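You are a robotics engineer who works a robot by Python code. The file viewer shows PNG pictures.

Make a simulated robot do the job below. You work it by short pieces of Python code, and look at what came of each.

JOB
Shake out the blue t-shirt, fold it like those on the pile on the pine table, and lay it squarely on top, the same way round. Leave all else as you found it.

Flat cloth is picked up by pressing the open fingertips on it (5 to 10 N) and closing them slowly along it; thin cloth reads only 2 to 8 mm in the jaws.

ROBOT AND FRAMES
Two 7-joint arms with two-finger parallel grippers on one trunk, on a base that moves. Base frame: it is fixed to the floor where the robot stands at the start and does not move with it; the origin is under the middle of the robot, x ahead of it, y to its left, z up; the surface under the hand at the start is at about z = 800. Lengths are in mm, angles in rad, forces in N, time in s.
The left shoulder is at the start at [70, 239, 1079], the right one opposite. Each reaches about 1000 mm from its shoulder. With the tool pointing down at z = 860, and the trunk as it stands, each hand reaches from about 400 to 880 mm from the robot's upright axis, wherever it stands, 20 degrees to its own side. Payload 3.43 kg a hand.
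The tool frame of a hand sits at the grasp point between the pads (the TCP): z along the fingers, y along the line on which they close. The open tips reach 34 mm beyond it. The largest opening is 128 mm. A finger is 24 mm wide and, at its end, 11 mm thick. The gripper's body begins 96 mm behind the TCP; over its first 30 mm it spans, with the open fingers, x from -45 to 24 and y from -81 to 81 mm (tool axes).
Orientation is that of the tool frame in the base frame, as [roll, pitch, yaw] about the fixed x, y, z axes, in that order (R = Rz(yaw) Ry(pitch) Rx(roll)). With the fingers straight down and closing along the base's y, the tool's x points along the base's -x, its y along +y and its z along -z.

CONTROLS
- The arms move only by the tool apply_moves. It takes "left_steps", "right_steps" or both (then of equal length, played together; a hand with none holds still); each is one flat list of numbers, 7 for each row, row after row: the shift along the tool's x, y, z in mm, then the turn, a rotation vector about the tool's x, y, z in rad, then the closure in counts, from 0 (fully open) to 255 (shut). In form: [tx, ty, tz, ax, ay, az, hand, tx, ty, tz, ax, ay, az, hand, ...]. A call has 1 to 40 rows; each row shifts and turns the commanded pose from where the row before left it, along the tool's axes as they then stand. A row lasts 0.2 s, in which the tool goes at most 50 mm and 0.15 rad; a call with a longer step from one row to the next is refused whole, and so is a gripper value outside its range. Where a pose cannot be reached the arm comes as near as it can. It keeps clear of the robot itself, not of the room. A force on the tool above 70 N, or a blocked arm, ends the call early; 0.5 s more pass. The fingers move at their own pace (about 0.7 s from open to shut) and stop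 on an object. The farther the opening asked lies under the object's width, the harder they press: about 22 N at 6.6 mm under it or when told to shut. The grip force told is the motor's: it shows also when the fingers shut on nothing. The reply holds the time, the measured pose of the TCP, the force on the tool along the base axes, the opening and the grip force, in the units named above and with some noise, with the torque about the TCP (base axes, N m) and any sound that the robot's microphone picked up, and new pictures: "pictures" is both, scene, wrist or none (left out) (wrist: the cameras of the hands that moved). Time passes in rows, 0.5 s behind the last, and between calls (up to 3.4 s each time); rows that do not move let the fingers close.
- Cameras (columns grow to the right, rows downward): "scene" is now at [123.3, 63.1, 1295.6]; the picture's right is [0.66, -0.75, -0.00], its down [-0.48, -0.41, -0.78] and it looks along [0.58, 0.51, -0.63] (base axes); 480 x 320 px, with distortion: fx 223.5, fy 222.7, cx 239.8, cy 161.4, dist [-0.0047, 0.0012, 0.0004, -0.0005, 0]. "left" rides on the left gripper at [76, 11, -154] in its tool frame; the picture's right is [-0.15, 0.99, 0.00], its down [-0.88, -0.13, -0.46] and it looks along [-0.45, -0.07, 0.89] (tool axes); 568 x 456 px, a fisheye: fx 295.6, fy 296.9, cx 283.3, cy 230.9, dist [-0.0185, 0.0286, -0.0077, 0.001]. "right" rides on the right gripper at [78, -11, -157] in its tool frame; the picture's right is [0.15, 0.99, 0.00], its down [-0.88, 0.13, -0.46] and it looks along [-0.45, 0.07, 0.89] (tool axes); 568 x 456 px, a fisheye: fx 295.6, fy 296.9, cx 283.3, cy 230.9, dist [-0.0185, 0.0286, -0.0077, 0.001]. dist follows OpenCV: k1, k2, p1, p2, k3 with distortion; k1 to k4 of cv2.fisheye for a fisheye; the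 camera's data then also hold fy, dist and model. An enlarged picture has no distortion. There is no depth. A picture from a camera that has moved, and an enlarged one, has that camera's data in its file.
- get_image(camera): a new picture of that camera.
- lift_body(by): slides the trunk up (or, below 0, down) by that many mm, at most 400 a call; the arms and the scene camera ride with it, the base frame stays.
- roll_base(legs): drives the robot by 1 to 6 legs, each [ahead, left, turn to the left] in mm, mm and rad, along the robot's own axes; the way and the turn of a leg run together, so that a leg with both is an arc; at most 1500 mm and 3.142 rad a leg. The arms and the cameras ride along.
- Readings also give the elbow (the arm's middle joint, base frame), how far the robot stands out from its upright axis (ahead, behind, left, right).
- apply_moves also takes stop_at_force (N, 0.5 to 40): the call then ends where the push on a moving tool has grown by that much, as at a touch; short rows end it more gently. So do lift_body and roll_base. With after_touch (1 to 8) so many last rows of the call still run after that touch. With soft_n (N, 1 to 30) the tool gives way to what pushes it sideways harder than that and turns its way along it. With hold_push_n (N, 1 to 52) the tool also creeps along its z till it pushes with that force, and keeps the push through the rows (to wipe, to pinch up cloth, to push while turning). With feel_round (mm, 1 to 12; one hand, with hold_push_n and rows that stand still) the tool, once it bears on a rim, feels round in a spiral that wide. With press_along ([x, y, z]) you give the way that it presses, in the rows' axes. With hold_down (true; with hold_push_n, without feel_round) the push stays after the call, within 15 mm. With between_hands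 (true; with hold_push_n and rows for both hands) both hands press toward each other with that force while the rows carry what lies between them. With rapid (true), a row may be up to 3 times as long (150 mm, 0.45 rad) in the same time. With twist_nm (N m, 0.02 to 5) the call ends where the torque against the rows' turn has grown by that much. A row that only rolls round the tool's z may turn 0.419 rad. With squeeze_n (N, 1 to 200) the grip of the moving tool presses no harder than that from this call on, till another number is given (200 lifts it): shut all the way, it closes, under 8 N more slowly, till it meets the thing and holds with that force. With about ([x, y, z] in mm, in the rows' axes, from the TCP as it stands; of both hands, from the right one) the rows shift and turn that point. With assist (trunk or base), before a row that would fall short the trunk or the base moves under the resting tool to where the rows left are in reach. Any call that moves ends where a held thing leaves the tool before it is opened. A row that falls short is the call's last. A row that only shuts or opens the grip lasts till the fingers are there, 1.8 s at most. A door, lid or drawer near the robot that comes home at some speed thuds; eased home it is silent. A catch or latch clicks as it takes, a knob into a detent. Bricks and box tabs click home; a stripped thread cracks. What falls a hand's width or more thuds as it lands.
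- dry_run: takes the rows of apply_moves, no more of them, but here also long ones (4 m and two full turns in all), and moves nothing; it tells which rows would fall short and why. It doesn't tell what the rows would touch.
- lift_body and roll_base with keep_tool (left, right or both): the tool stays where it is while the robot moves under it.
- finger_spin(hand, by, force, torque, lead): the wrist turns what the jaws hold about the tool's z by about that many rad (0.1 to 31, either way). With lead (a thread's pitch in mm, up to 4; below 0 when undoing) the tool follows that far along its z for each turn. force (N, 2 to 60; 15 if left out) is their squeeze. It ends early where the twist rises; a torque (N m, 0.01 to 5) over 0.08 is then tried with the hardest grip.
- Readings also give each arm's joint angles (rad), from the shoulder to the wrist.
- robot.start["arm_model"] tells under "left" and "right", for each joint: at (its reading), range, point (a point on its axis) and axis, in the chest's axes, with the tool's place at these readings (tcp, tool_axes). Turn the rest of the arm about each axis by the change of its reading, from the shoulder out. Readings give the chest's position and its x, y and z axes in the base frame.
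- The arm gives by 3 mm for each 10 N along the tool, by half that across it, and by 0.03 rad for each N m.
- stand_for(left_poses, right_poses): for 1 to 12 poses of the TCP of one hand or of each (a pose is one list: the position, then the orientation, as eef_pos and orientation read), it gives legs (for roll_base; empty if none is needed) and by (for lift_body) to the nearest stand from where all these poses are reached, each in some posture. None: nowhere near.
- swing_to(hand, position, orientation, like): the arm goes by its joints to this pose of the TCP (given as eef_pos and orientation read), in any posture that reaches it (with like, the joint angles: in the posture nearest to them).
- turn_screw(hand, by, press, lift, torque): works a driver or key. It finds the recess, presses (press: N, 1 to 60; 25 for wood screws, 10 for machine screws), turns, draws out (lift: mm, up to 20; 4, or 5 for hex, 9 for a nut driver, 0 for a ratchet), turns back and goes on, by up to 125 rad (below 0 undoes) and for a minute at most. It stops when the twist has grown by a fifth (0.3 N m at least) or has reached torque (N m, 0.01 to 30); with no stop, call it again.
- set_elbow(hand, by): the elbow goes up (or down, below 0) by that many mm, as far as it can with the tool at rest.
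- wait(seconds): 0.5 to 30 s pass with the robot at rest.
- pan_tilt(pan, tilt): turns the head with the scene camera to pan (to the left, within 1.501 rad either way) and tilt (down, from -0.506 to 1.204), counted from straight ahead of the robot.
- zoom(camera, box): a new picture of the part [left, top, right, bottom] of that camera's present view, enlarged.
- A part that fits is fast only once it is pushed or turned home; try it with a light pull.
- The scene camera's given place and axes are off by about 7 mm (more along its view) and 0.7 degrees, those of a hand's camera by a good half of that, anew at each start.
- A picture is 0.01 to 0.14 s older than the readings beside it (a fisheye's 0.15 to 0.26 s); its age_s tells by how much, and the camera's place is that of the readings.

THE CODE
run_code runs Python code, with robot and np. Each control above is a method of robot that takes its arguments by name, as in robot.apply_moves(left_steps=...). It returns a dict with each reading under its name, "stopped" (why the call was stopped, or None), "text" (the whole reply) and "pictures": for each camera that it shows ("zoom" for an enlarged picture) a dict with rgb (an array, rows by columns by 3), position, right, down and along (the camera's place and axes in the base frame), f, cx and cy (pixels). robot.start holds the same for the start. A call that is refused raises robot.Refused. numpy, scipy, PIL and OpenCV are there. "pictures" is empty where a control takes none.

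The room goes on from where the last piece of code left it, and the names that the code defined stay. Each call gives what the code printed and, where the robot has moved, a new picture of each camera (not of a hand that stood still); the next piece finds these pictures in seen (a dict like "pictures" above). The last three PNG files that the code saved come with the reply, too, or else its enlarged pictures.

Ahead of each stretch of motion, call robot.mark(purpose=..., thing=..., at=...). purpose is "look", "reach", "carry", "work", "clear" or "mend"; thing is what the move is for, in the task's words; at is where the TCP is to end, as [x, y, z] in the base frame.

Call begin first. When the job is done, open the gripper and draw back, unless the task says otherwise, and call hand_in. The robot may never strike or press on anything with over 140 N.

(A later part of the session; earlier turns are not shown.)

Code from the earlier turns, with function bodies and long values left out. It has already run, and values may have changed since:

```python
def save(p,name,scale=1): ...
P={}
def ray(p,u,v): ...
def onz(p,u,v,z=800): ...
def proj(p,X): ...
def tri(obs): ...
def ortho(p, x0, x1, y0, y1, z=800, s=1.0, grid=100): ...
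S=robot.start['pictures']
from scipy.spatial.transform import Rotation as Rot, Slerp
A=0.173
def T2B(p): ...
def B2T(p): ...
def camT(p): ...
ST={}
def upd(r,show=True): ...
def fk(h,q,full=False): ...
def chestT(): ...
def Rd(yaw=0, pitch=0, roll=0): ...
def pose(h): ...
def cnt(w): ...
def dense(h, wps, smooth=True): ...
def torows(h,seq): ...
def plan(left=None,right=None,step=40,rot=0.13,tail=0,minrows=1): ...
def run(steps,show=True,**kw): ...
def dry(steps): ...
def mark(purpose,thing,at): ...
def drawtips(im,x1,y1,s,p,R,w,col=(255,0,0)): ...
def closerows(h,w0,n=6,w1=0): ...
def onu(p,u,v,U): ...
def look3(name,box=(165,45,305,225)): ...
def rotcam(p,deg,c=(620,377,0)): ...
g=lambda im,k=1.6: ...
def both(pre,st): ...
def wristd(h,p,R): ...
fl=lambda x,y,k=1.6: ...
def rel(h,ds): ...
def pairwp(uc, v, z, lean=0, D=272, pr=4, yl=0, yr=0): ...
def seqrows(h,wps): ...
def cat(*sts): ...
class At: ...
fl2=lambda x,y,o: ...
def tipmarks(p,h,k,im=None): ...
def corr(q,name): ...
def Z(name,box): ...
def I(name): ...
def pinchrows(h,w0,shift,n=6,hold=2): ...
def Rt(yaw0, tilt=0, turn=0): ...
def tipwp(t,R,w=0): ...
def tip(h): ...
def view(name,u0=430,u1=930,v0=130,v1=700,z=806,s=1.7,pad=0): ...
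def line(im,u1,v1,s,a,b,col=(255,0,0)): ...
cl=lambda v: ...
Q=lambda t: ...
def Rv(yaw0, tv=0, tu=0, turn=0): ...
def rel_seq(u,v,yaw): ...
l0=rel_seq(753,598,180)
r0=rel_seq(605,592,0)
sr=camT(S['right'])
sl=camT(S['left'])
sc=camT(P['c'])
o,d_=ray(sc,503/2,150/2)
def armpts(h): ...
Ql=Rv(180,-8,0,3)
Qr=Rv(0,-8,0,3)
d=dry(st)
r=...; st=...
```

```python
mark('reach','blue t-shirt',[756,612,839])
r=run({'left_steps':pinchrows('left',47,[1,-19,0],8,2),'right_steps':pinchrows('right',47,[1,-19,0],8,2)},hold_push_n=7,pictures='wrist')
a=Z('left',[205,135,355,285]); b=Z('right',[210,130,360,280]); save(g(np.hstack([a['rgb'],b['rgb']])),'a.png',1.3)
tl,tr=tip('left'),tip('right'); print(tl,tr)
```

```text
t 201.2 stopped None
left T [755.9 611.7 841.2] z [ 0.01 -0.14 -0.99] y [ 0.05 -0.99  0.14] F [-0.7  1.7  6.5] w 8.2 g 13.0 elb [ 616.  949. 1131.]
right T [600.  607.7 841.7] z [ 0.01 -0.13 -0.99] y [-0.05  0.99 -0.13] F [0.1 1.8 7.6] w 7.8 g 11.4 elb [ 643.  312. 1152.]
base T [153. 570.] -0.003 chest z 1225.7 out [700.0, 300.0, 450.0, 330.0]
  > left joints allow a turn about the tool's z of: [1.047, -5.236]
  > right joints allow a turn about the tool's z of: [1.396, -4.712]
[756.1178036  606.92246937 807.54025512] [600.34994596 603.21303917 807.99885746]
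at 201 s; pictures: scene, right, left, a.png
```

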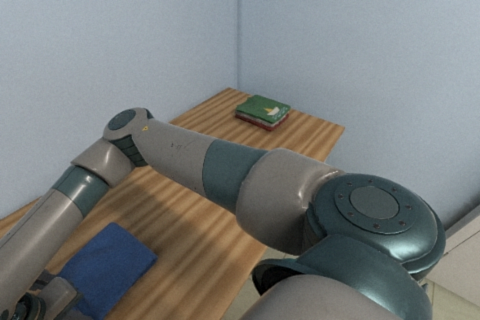

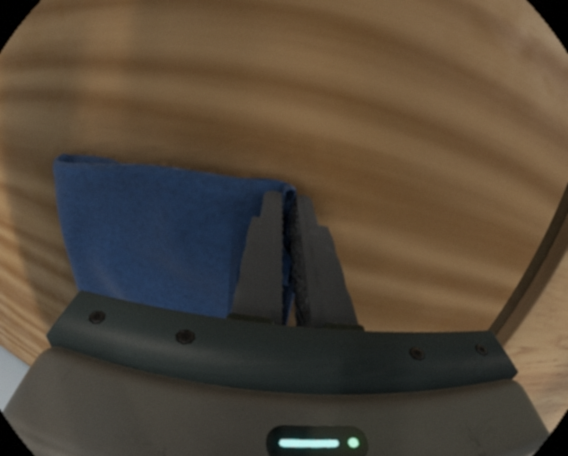

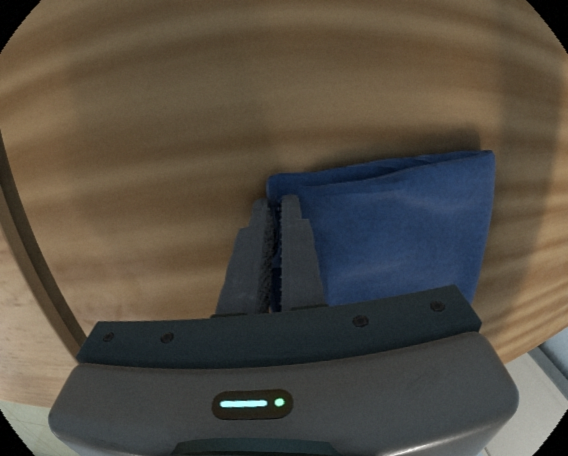

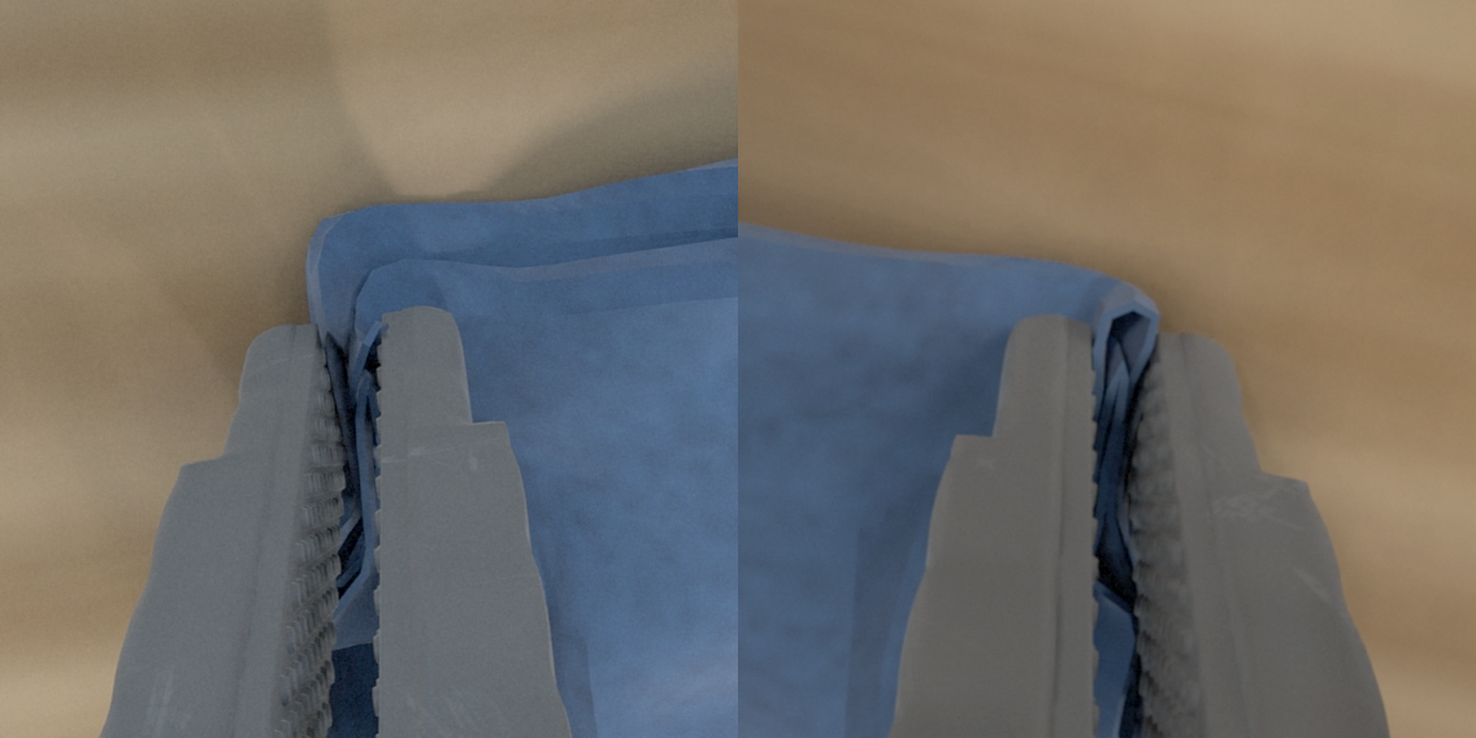

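```python
L=[];Rr_=[]
for (s,z),t in zip([(4,832),(30,900),(95,970),(165,1015),(192,1075)],[-8,-6,-3,0,0]):
    o=np.array([s*0.05,-s,0])
    L.append(tipwp([tl[0]+o[0],tl[1]+o[1],z],Rv(180,t,0,3))); Rr_.append(tipwp([tr[0]+o[0],tr[1]+o[1],z],Rv(0,t,0,3)))
st=plan(left=L,right=Rr_,step=24,rot=0.1); d=dry(st)
if 'every row is in reach' in d['text']:
    mark('carry','blue t-shirt',L[-1][0])
    r=run(st,pictures='wrist')
    r=upd(robot.pan_tilt(pan=-0.3,tilt=0.72),False); p=corr(camT(r['pictures']['scene']),'scene')
    c=proj(p,[680,412,980]); print(c)
    save(g(Z('scene',[c[0]-90,c[1]-70,c[0]+90,min(320,c[1]+70)])['rgb']),'a.png',2)
```

```text
rows [15, 15] DRY: every row is in reach
t 205.6 stopped None
left T [ 764.8  412.  1105. ] z [ 0.  0. -1.] y [ 0.05 -1.   -0.  ] F [-0.5 -0.3 -1.1] w 6.9 g 10.4 elb [ 638.  726. 1297.]
right T [ 612.1  410.1 1107. ] z [-0.   -0.01 -1.  ] y [-0.06  1.   -0.01] F [-0.  -0.8 -0.1] w 6.6 g 8.2 elb [ 561.   81. 1305.]
base T [153. 570.] -0.003 chest z 1226.6 out [710.0, 300.0, 300.0, 560.0]
  > left joints allow a turn about the tool's z of: [1.047, -4.887]
  > right joints allow a turn about the tool's z of: [1.571, -4.538]
[241.63128706 186.94228962]
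at 208 s; pictures: scene, right, left, a.png
```

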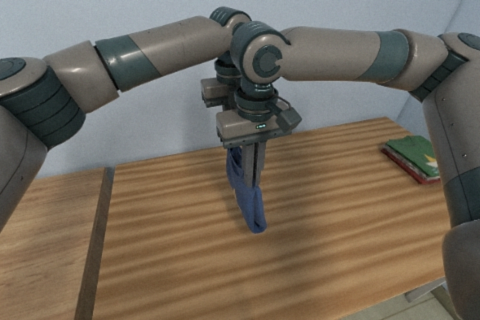

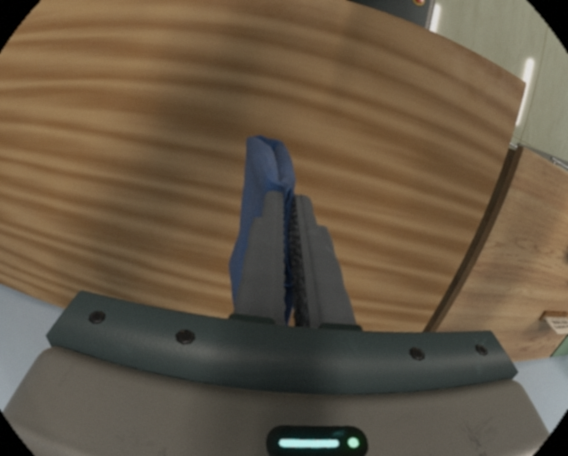

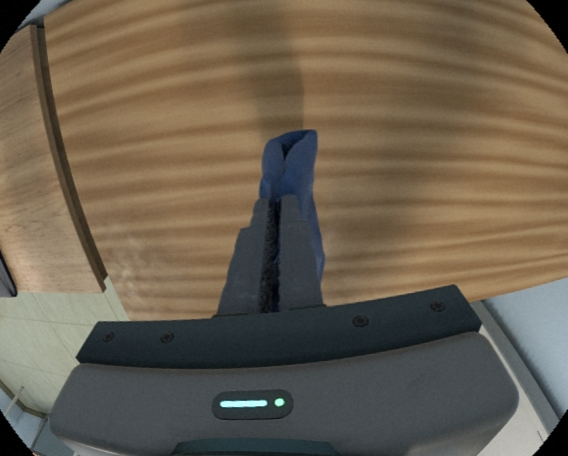

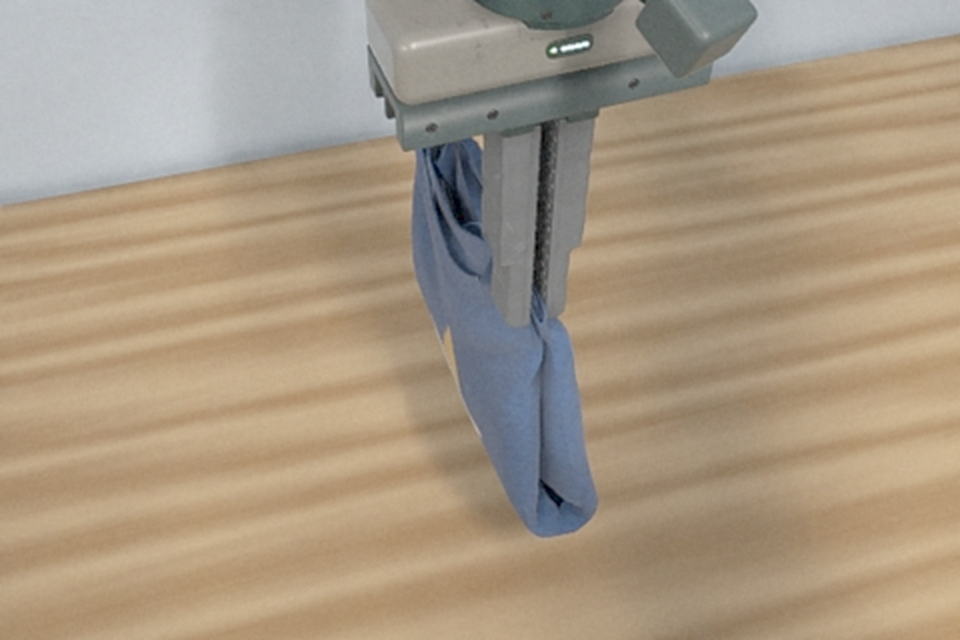

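```python
def pair(c,ang,tv,D=156.5,wl=0,wr=0):
    e=np.array([np.cos(np.radians(ang)),np.sin(np.radians(ang)),0]); c=np.array(c,float)
    return tipwp(c+e*D/2,Rv(180,tv,0,ang),wl),tipwp(c-e*D/2,Rv(0,tv,0,ang),wr)
c0=(tip('left')+tip('right'))/2; c1=np.array([648,383,1090.])
W=[pair(c0+(c1-c0)*s,3+102*s,30*s**2) for s in np.linspace(0,1,9)[1:]]
st=plan(left=[w[0] for w in W],right=[w[1] for w in W],step=25,rot=0.11); d=dry(st)
if 'every row is in reach' in d['text']:
    mark('carry','blue t-shirt',W[-1][0][0])
    r=run(st,pictures='both')
    c=proj(I('scene'),[648,383,1000]); save(g(Z('scene',[c[0]-105,c[1]-70,c[0]+105,min(320,c[1]+70)])['rgb']),'a.png',2)
def tostand(X,b=(215,-90),th=-15):
    bb=ST['robot x, y, heading']; o=B2T([bb[0],bb[1],0]); Rz=Rot.from_euler('z',np.radians(th)-(bb[2]-A)).as_matrix()
    return ((np.asarray(X)-o)@Rz.T+[b[0],b[1],0]).round()
print(tostand(armpts('right'))); print(tostand(B2T(ST['right_elbow'])))
```

```text
rows [18, 18] DRY: every row is in reach
t 212.7 stopped None
left T [ 644.2  464.  1119.2] z [-0.48 -0.13 -0.87] y [ 0.84  0.23 -0.5 ] F [-0.6 -1.5 -0.9] w 6.6 g 9.2 elb [ 647.  815. 1284.]
right T [ 684.7  312.8 1119.7] z [-0.48 -0.12 -0.87] y [-0.84 -0.22  0.5 ] F [-0.5 -1.5 -0.2] w 6.6 g 8.1 elb [ 563.   97. 1341.]
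base T [153. 570.] -0.003 chest z 1225.9 out [710.0, 300.0, 310.0, 560.0]
  > left joints allow a turn about the tool's z of: [3.142, -3.316]
  > right joints allow a turn about the tool's z of: [4.189, -2.094]
[[ 239. -270. 1226.]
 [ 220. -343. 1225.]
 [ 293. -443. 1260.]
 [ 491. -657. 1339.]
 [ 595. -617. 1340.]
 [ 777. -478. 1326.]
 [ 749. -477. 1278.]]
[ 490. -652. 1341.]
at 213 s; pictures: scene, right, left, a.png
```

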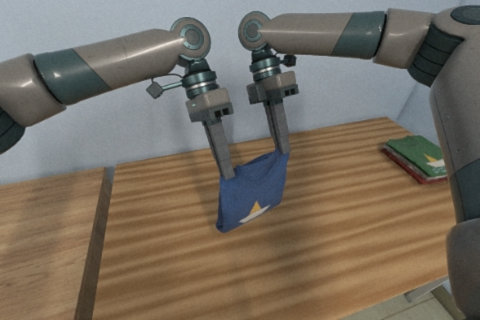

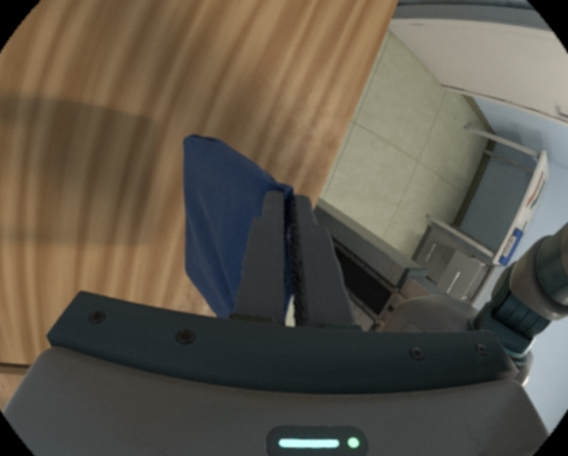

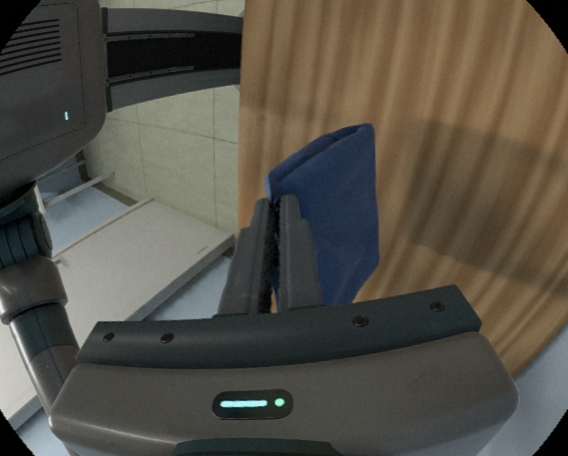

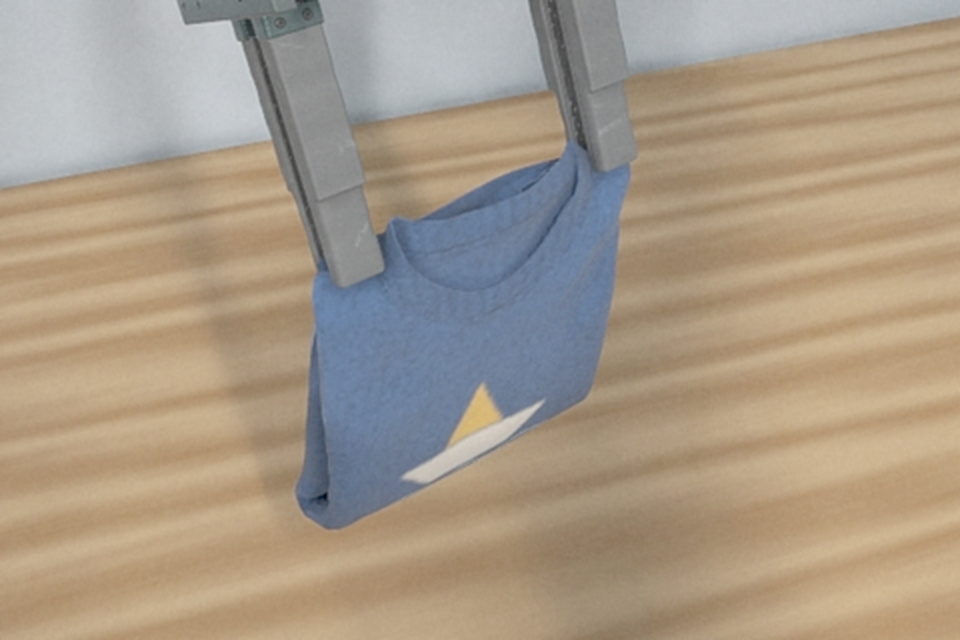

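```python
mark('carry','blue t-shirt',pose('right')[0])
r=upd(robot.set_elbow(hand='right',by=150))
print(tostand(armpts('right'))); print(tostand(B2T(ST['right_elbow'])), ST['right_joint angles'])
print(tip('left'),tip('right'))
```

```text
t 214.5 stopped None
left T [ 643.9  464.8 1119.3] z [-0.48 -0.13 -0.87] y [ 0.84  0.23 -0.5 ] F [-1.  -1.2 -1.2] w 6.6 g 9.5 elb [ 647.  815. 1284.]
right T [ 684.5  313.6 1119.9] z [-0.49 -0.12 -0.87] y [-0.84 -0.22  0.5 ] F [-0.8 -1.4 -0.6] w 6.6 g 8.0 elb [ 538.  170. 1467.]
base T [153. 570.] -0.003 chest z 1225.8 out [720.0, 300.0, 310.0, 480.0]
  > right hand out of reach, approached as far as the arm can: row 1
[[ 240. -269. 1226.]
 [ 220. -342. 1225.]
 [ 292. -416. 1302.]
 [ 487. -579. 1466.]
 [ 592. -558. 1434.]
 [ 778. -476. 1326.]
 [ 750. -475. 1279.]]
[ 485. -575. 1467.] [2.285, 0.424, -2.508, 1.607, 2.494, -1.562, -1.204]
[ 627.44971856  460.3563678  1089.8890907 ] [ 667.96289996  309.33431467 1090.48932599]
at 215 s; pictures: scene
```

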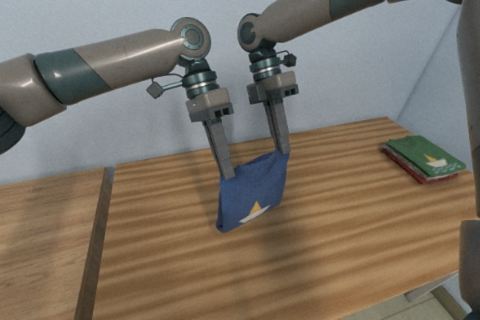

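```python
mark('carry','blue t-shirt',[665,-322,1119])
r=upd(robot.roll_base(legs=[[147,-645,-0.259]]))
r=upd(robot.pan_tilt(pan=-0.33,tilt=0.8),False)
P['s23']=corr(camT(r['pictures']['scene']),'scene'); P['l23']=I('left'); P['r23']=I('right')
print(tip('left'),tip('right'))
c=proj(P['s23'],[700,-400,930]); P['s23z']=Z('scene',[c[0]-105,c[1]-70,c[0]+105,min(320,c[1]+70)]); save(g(P['s23z']['rgb']),'a.png',2)
save(np.hstack([g(ortho(P[k],580,920,-560,-240,z=856,s=2,grid=20)) for k in ('l23','r23')]),'b.png')
```

```text
t 219.2 stopped None
left T [ 668.5 -310.4 1119. ] z [-0.5  -0.01 -0.87] y [ 0.86  0.01 -0.5 ] F [-1.2 -0.8 -1. ] w 6.6 g 9.5 elb [ 757.   29. 1284.]
right T [ 670.2 -467.3 1119. ] z [-0.5  -0.   -0.87] y [-0.87 -0.01  0.5 ] F [-1.3 -0.9  0. ] w 6.6 g 8.3 elb [ 493. -569. 1467.]
base T [219. -85.] -0.251 chest z 1225.8 out [720.0, 300.0, 310.0, 490.0]
[ 651.57828881 -309.51561223 1089.78914953] [ 653.26529812 -466.19766534 1090.0551647 ]
at 221 s; pictures: scene, right, left, a.png, b.png
```

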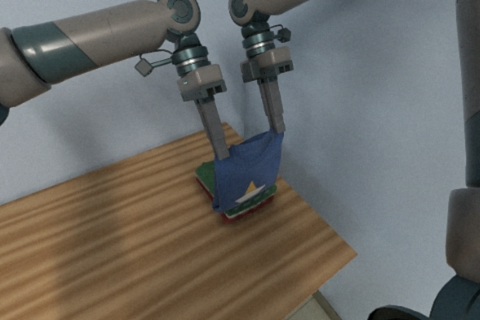

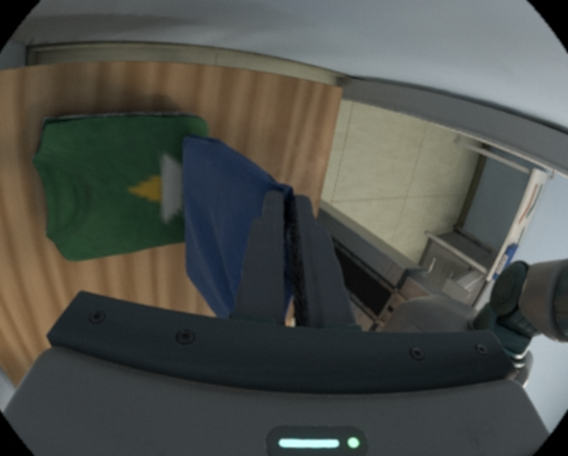

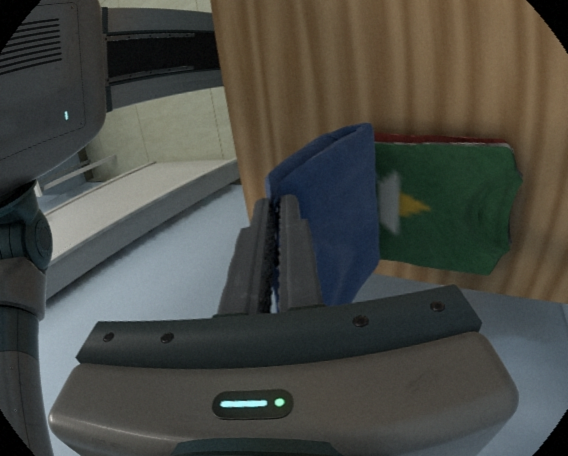

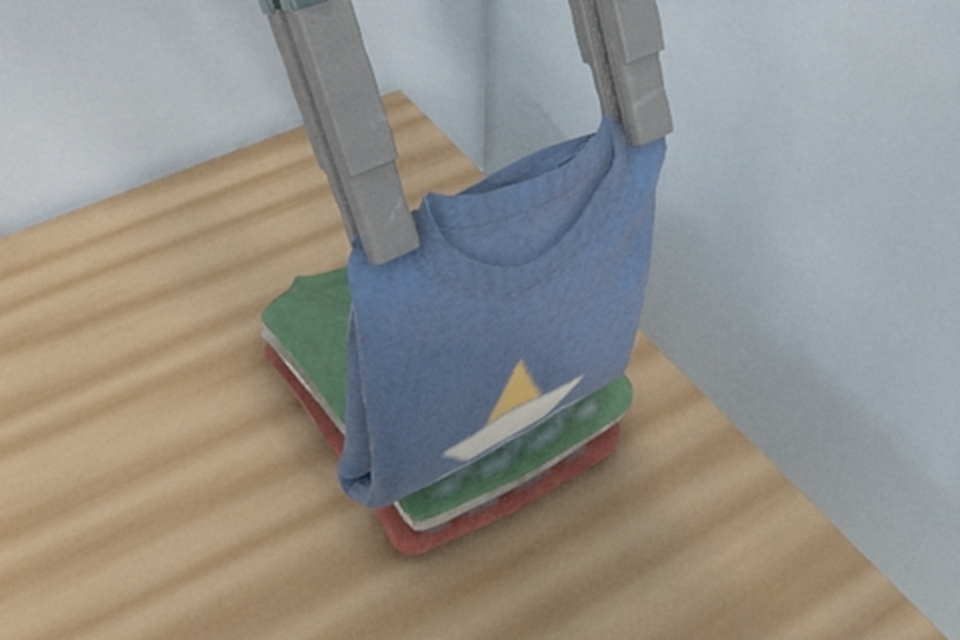

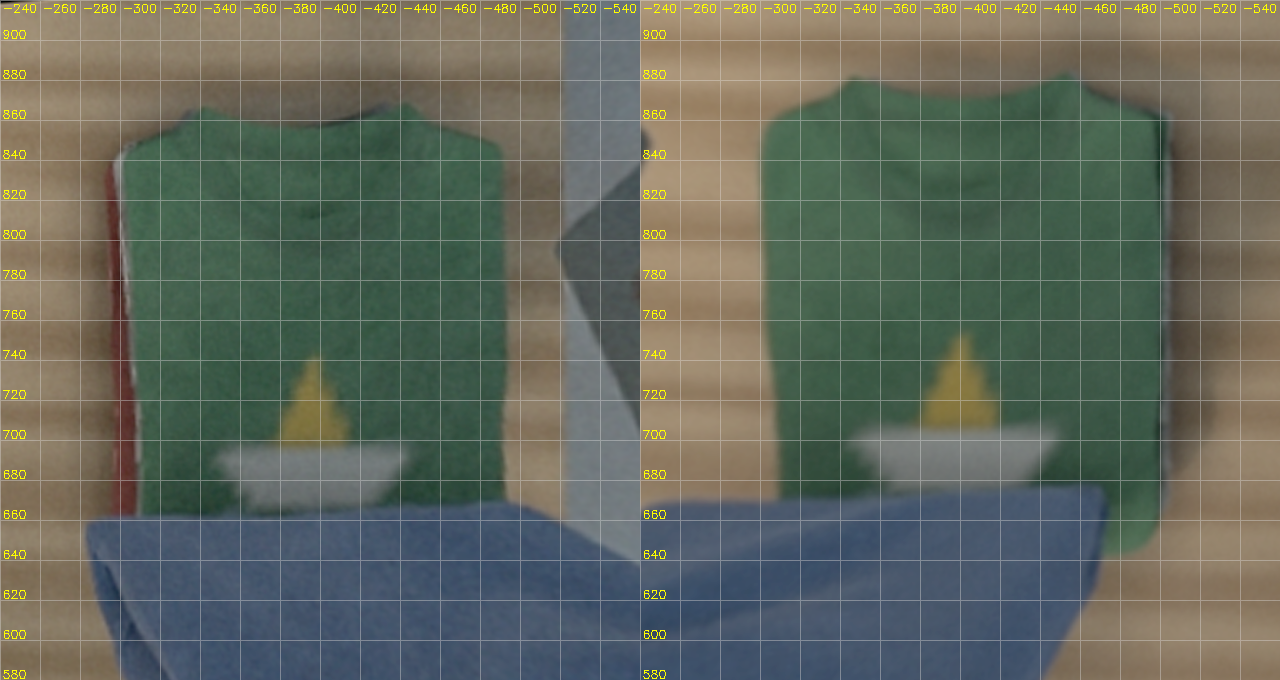

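```python
P['l23z']=Z('left',[300,100,540,300]); P['r23z']=Z('right',[20,90,260,290])
save(g(P['l23z']['rgb']),'a.png',1.7); save(g(P['r23z']['rgb']),'b.png',1.7)
P['s23y']=Z('scene',[190,155,295,225]); save(g(P['s23y']['rgb']),'c.png',2.2)
```

```text
at 221 s; pictures: a.png, b.png, c.png
```

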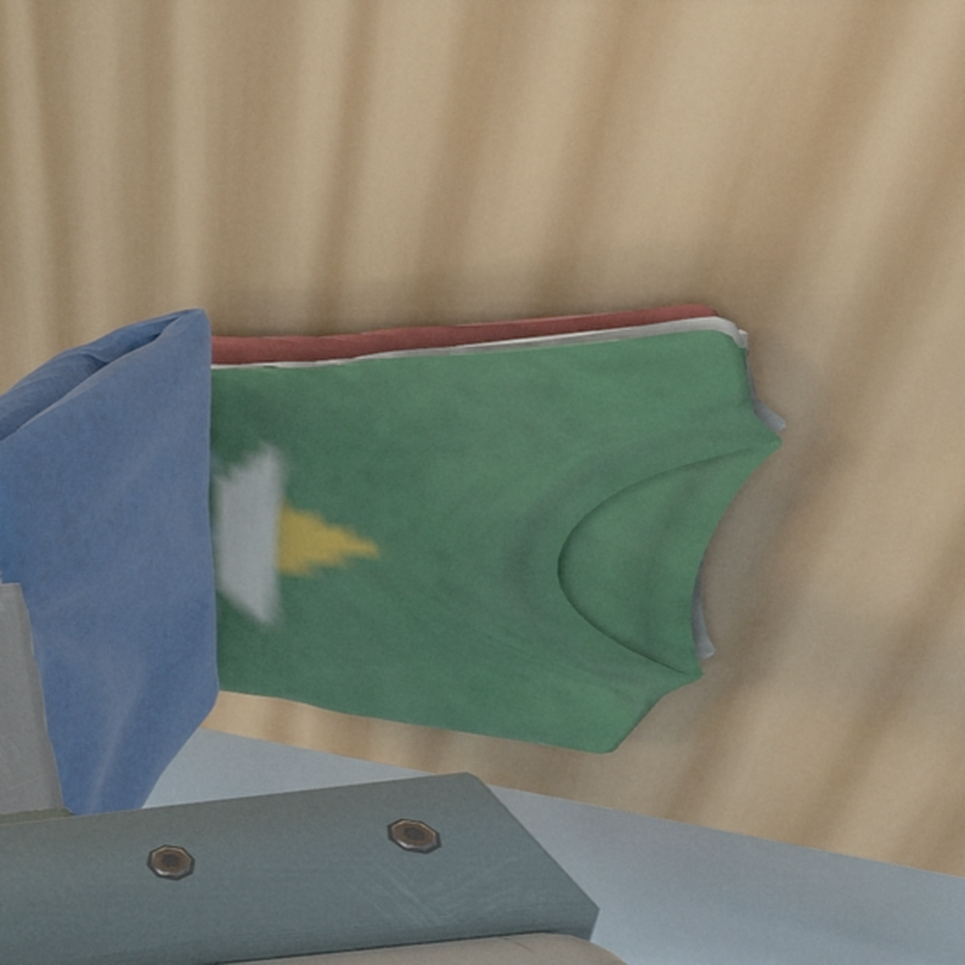

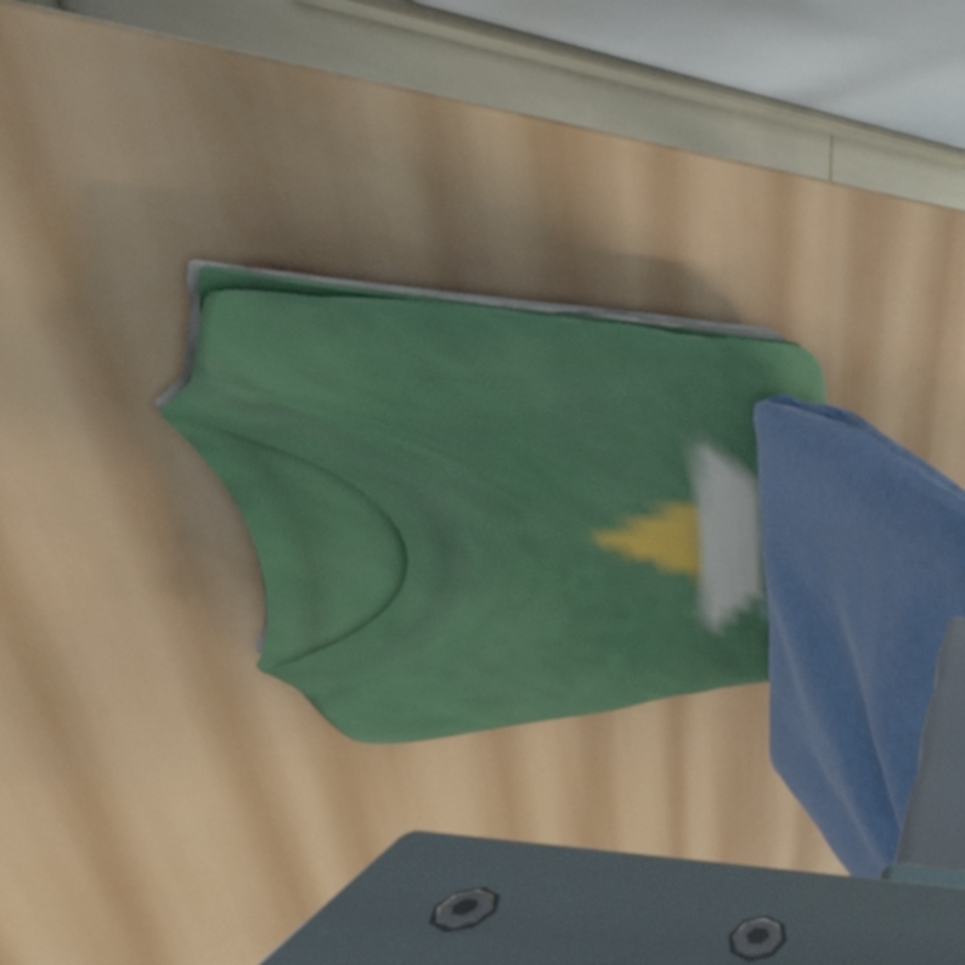

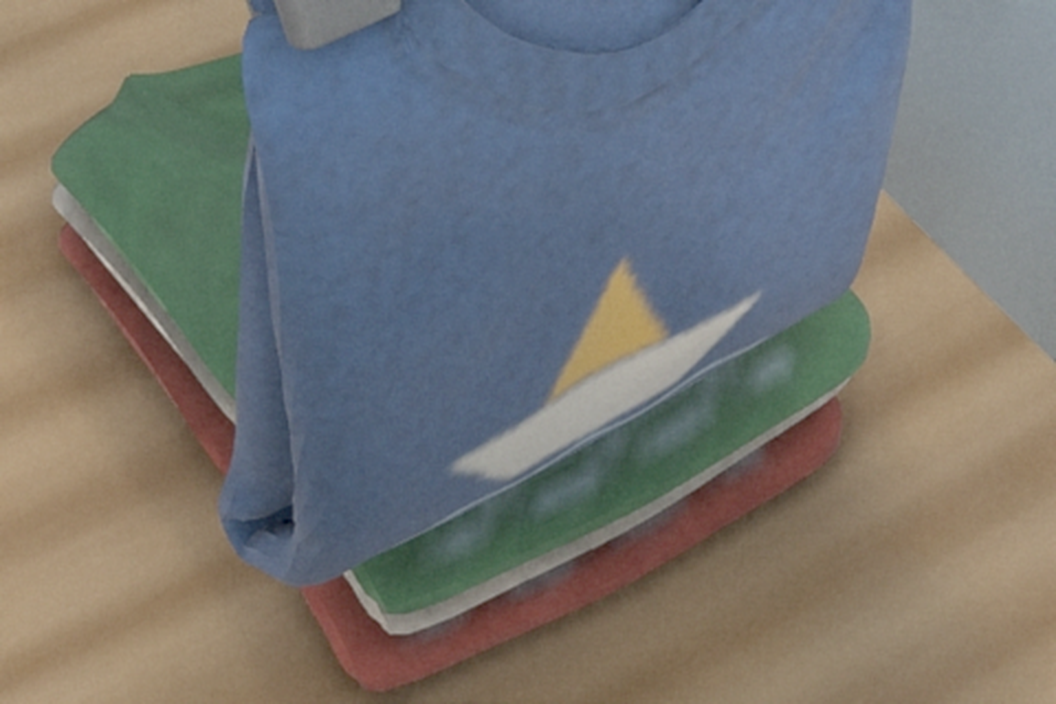

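```python
lz=P['l23z']; rz=P['r23z']; sy=P['s23y']; sz=P['s23z']
K=lambda p,x,y,k:(p,x/k,y/k)
print('g collar L',tri([K(lz,781,443,1.7),K(rz,258,664,1.7),K(sy,129,75,2.2)]))
print('g collar R',tri([K(lz,703,675,1.7),K(rz,160,407,1.7)]))
print('g sail',tri([K(lz,380,550,1.7),K(rz,592,540,1.7)]))
print('g shoulder L',tri([K(lz,735,340,1.7),K(rz,355,740,1.7),K(sy,52,163,2.2)]))
print('g shoulder R',tri([K(lz,612,750,1.7),K(rz,205,293,1.7)]))
print('g near R',tri([K(rz,815,355,1.7),K(sy,870,335,2.2)]))
print('g near L',onz(sy,390/2.2,612/2.2,850))
print('b far-left',tri([K(lz,207,312,1.7),K(rz,772,765,1.7),K(sy,220,515,2.2)]))
print('b far-right',tri([K(lz,218,695,1.7),K(rz,756,403,1.7)]))
print('b near-left',onu(sy,300/2.2,585/2.2,635),'b near-right',onu(sy,858/2.2,275/2.2,640))
print('b sail',onu(sy,625/2.2,258/2.2,632))
print('tips check',proj(sz,tip('left'))*2,proj(sz,tip('right'))*2)
```

```text
g collar L (array([ 876.72841452, -344.65838133,  849.82803789]), [array([17.4, -0.3]), array([12.4, -0.9]), array([2.7, 0.2])])
g collar R (array([ 879.97665746, -451.99470124,  843.23395721]), [array([12.3,  3.1]), array([16.1,  0.2])])
g sail (array([ 747.92238384, -398.90918764,  853.90880126]), [array([6.7, 0.6]), array([ 6.7, -0. ])])
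g shoulder L (array([ 852.45918879, -303.66977308,  853.57923867]), [array([15.1, -5.3]), array([10.2, -2.7]), array([ 3. , -2.5])])
g shoulder R (array([ 856.38365187, -494.21738691,  850.51904685]), [array([10.8,  3.3]), array([16.2,  1.5])])
g near R (array([ 644.4625705 , -492.75217497,  846.01692469]), [array([-0.1,  0. ]), array([0.1, 0. ])])
g near L [ 641.33877193 -308.5700637   850.        ]
b far-left (array([ 672.64809757, -275.72276097,  893.49995379]), [array([ 4.4, -6.3]), array([ 3.9, -1.7]), array([ 2.8, -4.4])])
b far-right (array([ 679.88575628, -475.0699996 ,  887.70225204]), [array([3.2, 0.2]), array([3.8, 0.4])])
b near-left [ 635.         -278.56848078  901.11648166] b near-right [ 640.         -477.01375209  892.49519694]
b sail [ 632.         -379.71699953  974.5019348 ]
tips check [388.06500719 242.61993916] [638.38946705 128.9092053 ]
at 221 s; pictures: none, as the robot has not moved
```

```python
def pair2(c,tv,dz=0,ang=88.4,wl=0,wr=0):
    e=np.array([np.cos(np.radians(ang)),np.sin(np.radians(ang)),0]); c=np.array(c,float); D=156.5
    return tipwp(c+e*D/2-[0,0,dz/2],Rv(180,tv,0,90),wl),tipwp(c-e*D/2+[0,0,dz/2],Rv(0,tv,0,90),wr)
W1=[pair2((631,-405,1078),30,5),pair2((633,-405,1056),30,5),pair2((690,-404,1030),30,4)]
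W2=[pair2((760,-403,980),27,3),pair2((808,-402,926),22,1),pair2((830,-401,886),19,0)]
st=plan(left=[w[0] for w in W1+W2],right=[w[1] for w in W1+W2],step=14,rot=0.1); d=dry(st)
if 'every row is in reach' in d['text']:
    mark('carry','blue t-shirt',W2[-1][0][0])
    n=9*7
    r=run({k:v[:n] for k,v in st.items()},pictures='both'); rest={k:v[n:] for k,v in st.items()}
    print(tip('left'),tip('right'))
    P['s24']=Z('scene',[180,125,315,235]); save(g(P['s24']['rgb']),'a.png',2)
```

```text
rows [23, 23] DRY: every row is in reach
t 222.1 stopped stopped in row 6 (right hand): the arm was blocked; the commanded pose is now the measured one
left T [ 651.8 -326.1 1083.6] z [-0.5  -0.   -0.86] y [ 0.86  0.01 -0.5 ] F [-1.2 -0.8 -1.4] w 6.6 g 9.7 elb [ 755.   13. 1264.]
right T [ 648.  -482.8 1089.9] z [-0.5   0.   -0.87] y [-0.87 -0.    0.5 ] F [-0.8 -0.6 -0.3] w 6.6 g 8.5 elb [ 480. -619. 1425.]
base T [219. -85.] -0.251 chest z 1226.1 out [700.0, 300.0, 310.0, 540.0]
  > left joints allow a turn about the tool's z of: [3.142, -3.316]
  > right joints allow a turn about the tool's z of: [4.189, -2.094]
  > the right forearm leant on something, up to 19 N
  > stops so far: 1
  > stopped in row 6 (right hand): the arm was blocked; the commanded pose is now the measured one
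[ 634.71242467 -326.07272338 1054.20639923] [ 630.95593485 -482.7583558  1060.45526776]
at 223 s; pictures: scene, right, left, a.png
```

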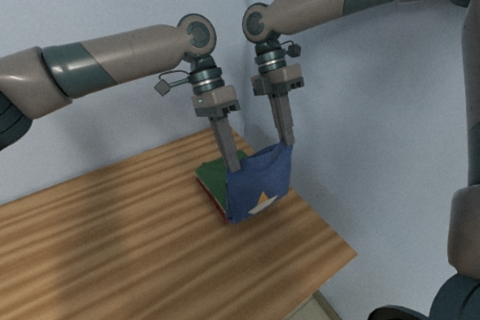

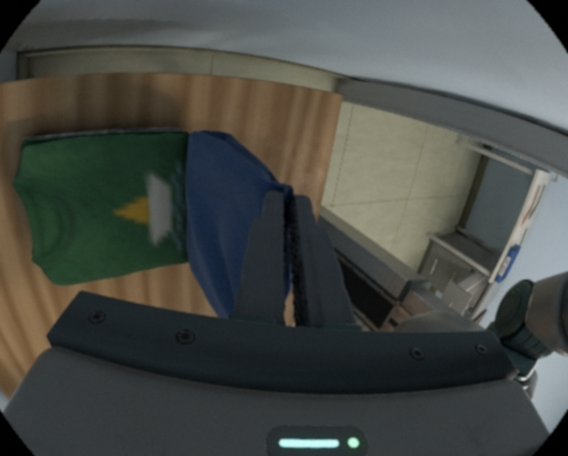

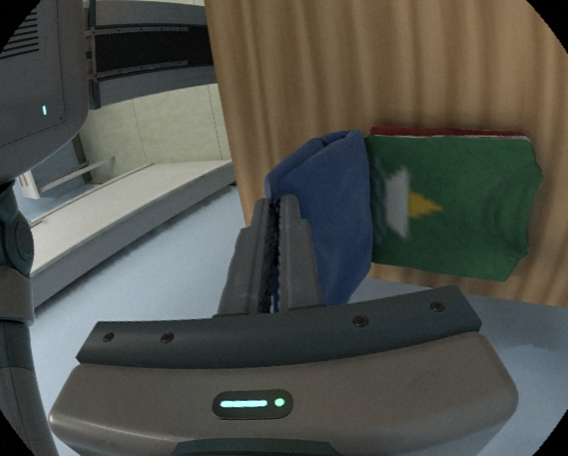

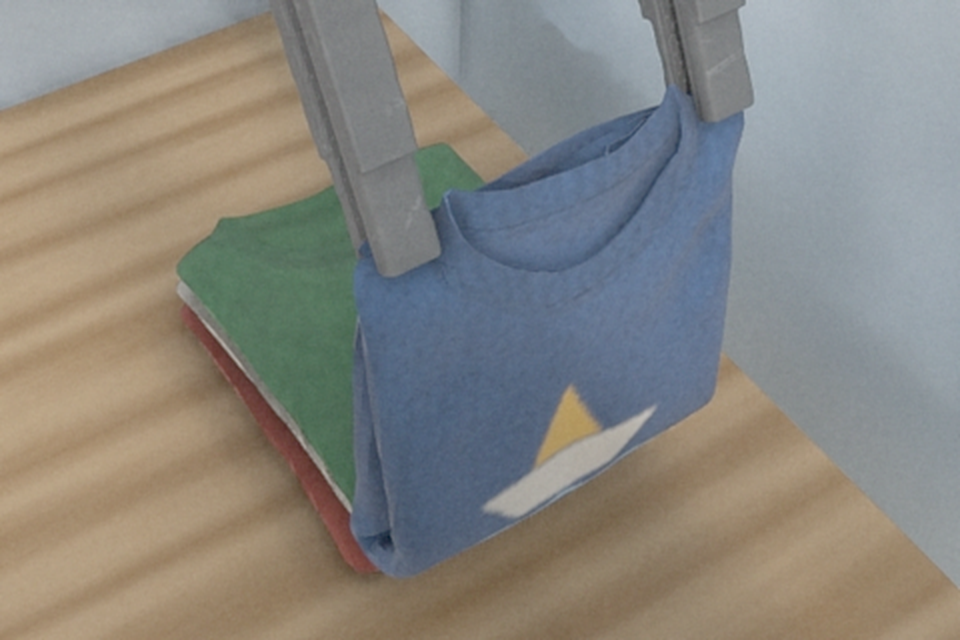

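```python
mark('mend','blue t-shirt',pose('right')[0])
r=upd(robot.set_elbow(hand='right',by=50))
print(tip('left'),tip('right'),ST['right_joint angles'])
W1=[pair2((660,-404,1046),37,5),pair2((690,-404,1030),44,4)]
W2=[pair2((760,-403,980),33,3),pair2((808,-402,926),23,1),pair2((830,-401,886),19,0)]
print([(wristd('left',*w[0][:2]),wristd('right',*w[1][:2])) for w in W1+W2])
s1=plan(left=[w[0] for w in W1],right=[w[1] for w in W1],step=25,rot=0.09)
with At(left=W1[-1][0],right=W1[-1][1]): s2=plan(left=[w[0] for w in W2],right=[w[1] for w in W2],step=18,rot=0.09)
d=dry(cat(s1,s2)); print(len(s1['left_steps'])//7)
```

```text
t 223.5 stopped None
left T [ 652.4 -325.7 1084.5] z [-0.5  -0.   -0.86] y [ 0.86  0.01 -0.5 ] F [-1.6 -1.  -1.1] w 6.6 g 8.9 elb [ 755.   13. 1264.]
right T [ 647.7 -482.6 1089.8] z [-0.5   0.   -0.87] y [-0.87 -0.    0.5 ] F [-0.7 -1.2 -0.5] w 6.6 g 7.5 elb [ 483. -587. 1459.]
base T [219. -85.] -0.251 chest z 1225.9 out [700.0, 300.0, 310.0, 500.0]
  > the right forearm leant on something, up to 5 N
  > stops so far: 1
[ 635.29103023 -325.66625615 1055.10639923] [ 630.63603796 -482.53935238 1060.38922305] [2.279, 0.475, -2.552, 1.693, 2.45, -1.489, -1.194]
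[(659, 613), (700, 665), (722, 694), (728, 702), (734, 709)]
rows [14, 14] DRY: every row is in reach
3
at 224 s; pictures: scene
```

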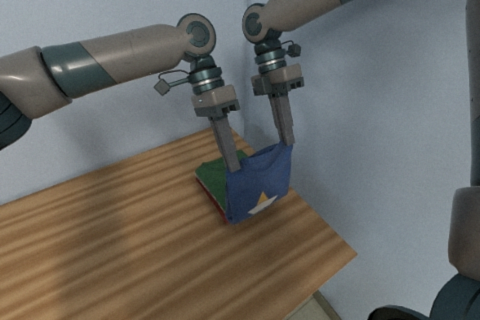

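```python
mark('carry','blue t-shirt',W2[-1][0][0])
r=run(s1)
if r['stopped'] is None and B2T(ST['right_elbow'])[1]>-590:
    r=run({k:v[:35] for k,v in s2.items()},pictures='both')
    print(tip('left'),tip('right'))
    P['s25']=Z('scene',[180,125,315,235]); save(g(P['s25']['rgb']),'a.png',2)
```

```text
t 225.9 stopped None
left T [ 715.8 -327.4 1052. ] z [-0.69  0.   -0.72] y [ 0.72  0.   -0.69] F [-2.4 -1.4 -1.7] w 6.6 g 9.6 elb [ 749.  -11. 1214.]
right T [ 712.6 -483.8 1056.6] z [-0.69 -0.   -0.72] y [-0.72  0.    0.69] F [-0.9 -1.3 -0.4] w 6.6 g 8.1 elb [ 567. -559. 1359.]
base T [219. -85.] -0.251 chest z 1226.4 out [800.0, 300.0, 300.0, 460.0]
  > left joints allow a turn about the tool's z of: [2.793, -3.491]
  > right joints allow a turn about the tool's z of: [4.363, -1.745]
  > stops so far: 1
t 228.1 stopped None
left T [ 786.3 -326.6 1001.7] z [-0.53  0.   -0.85] y [ 0.85 -0.   -0.53] F [-1.7 -0.4 -1.4] w 6.6 g 10.1 elb [ 744.  -26. 1212.]
right T [ 782.8 -483.2 1004.3] z [-0.53  0.   -0.85] y [-0.85  0.    0.53] F [-1.1 -1.3  0.3] w 6.6 g 8.4 elb [ 586. -553. 1308.]
base T [219. -85.] -0.251 chest z 1226.3 out [830.0, 300.0, 300.0, 450.0]
  > left joints allow a turn about the tool's z of: [2.618, -3.665]
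  > right joints allow a turn about the tool's z of: [4.363, -1.745]
  > stops so far: 1
[ 768.29214124 -326.59772872  972.86793762] [ 764.85205171 -483.12503373  975.43195576]
at 228 s; pictures: scene, right, left, a.png
```

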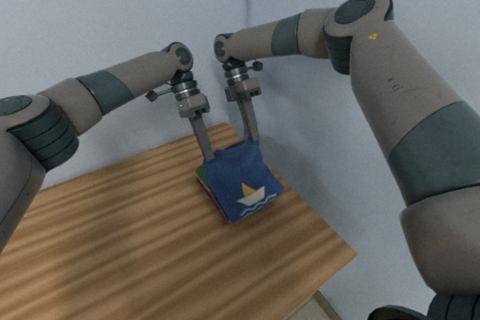

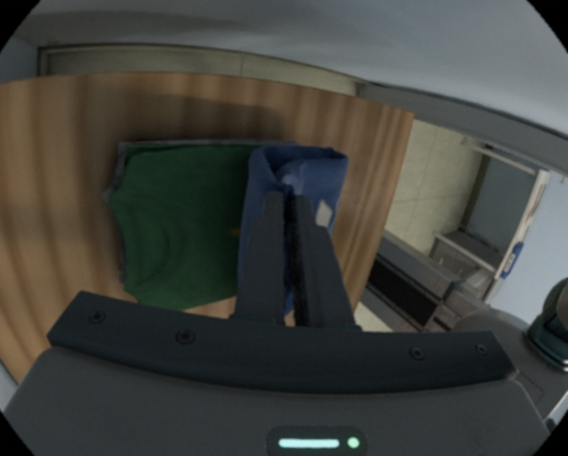

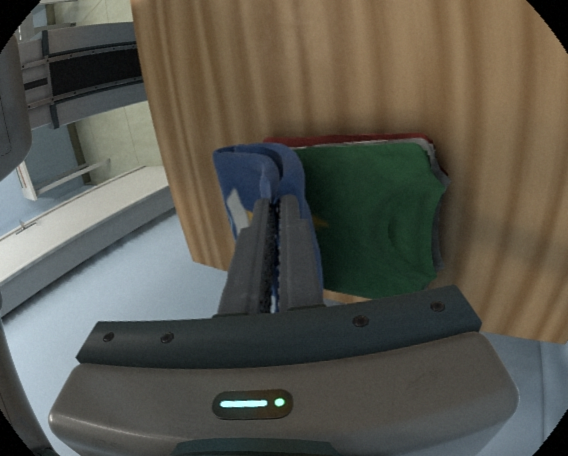

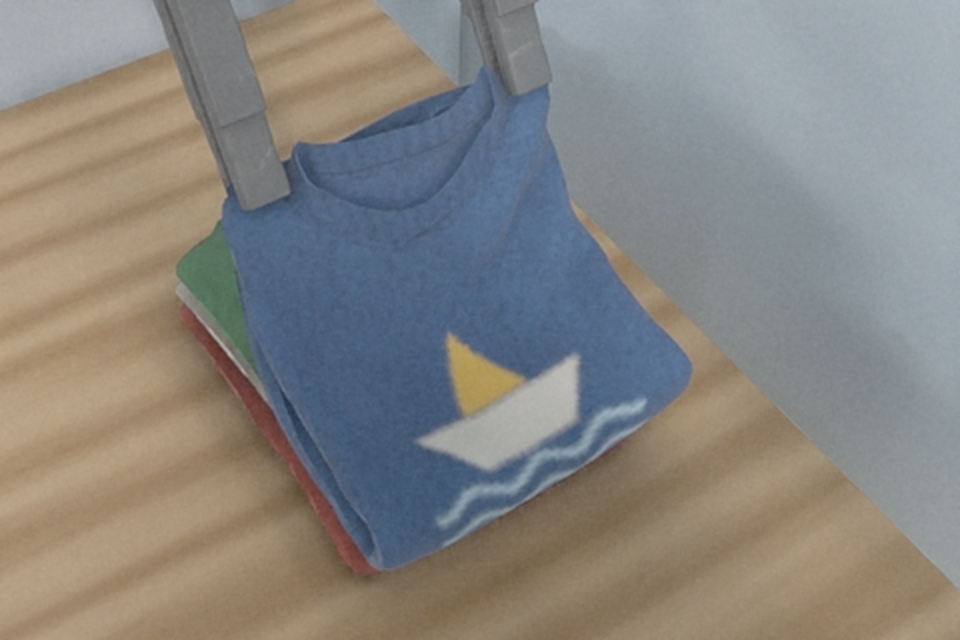

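```python
P['l25']=Z('left',[190,110,460,310]); P['r25']=Z('right',[90,110,370,320]); s25=P['s25']
save(np.hstack([g(ortho(P[k],580,920,-540,-260,z=862,s=2.2,grid=20)) for k in ('l25','r25','s25')]),'b.png')
save(g(np.hstack([P['l25']['rgb'],P['r25']['rgb']])),'a.png',1.5)
```

```text
at 228 s; pictures: b.png, a.png
```

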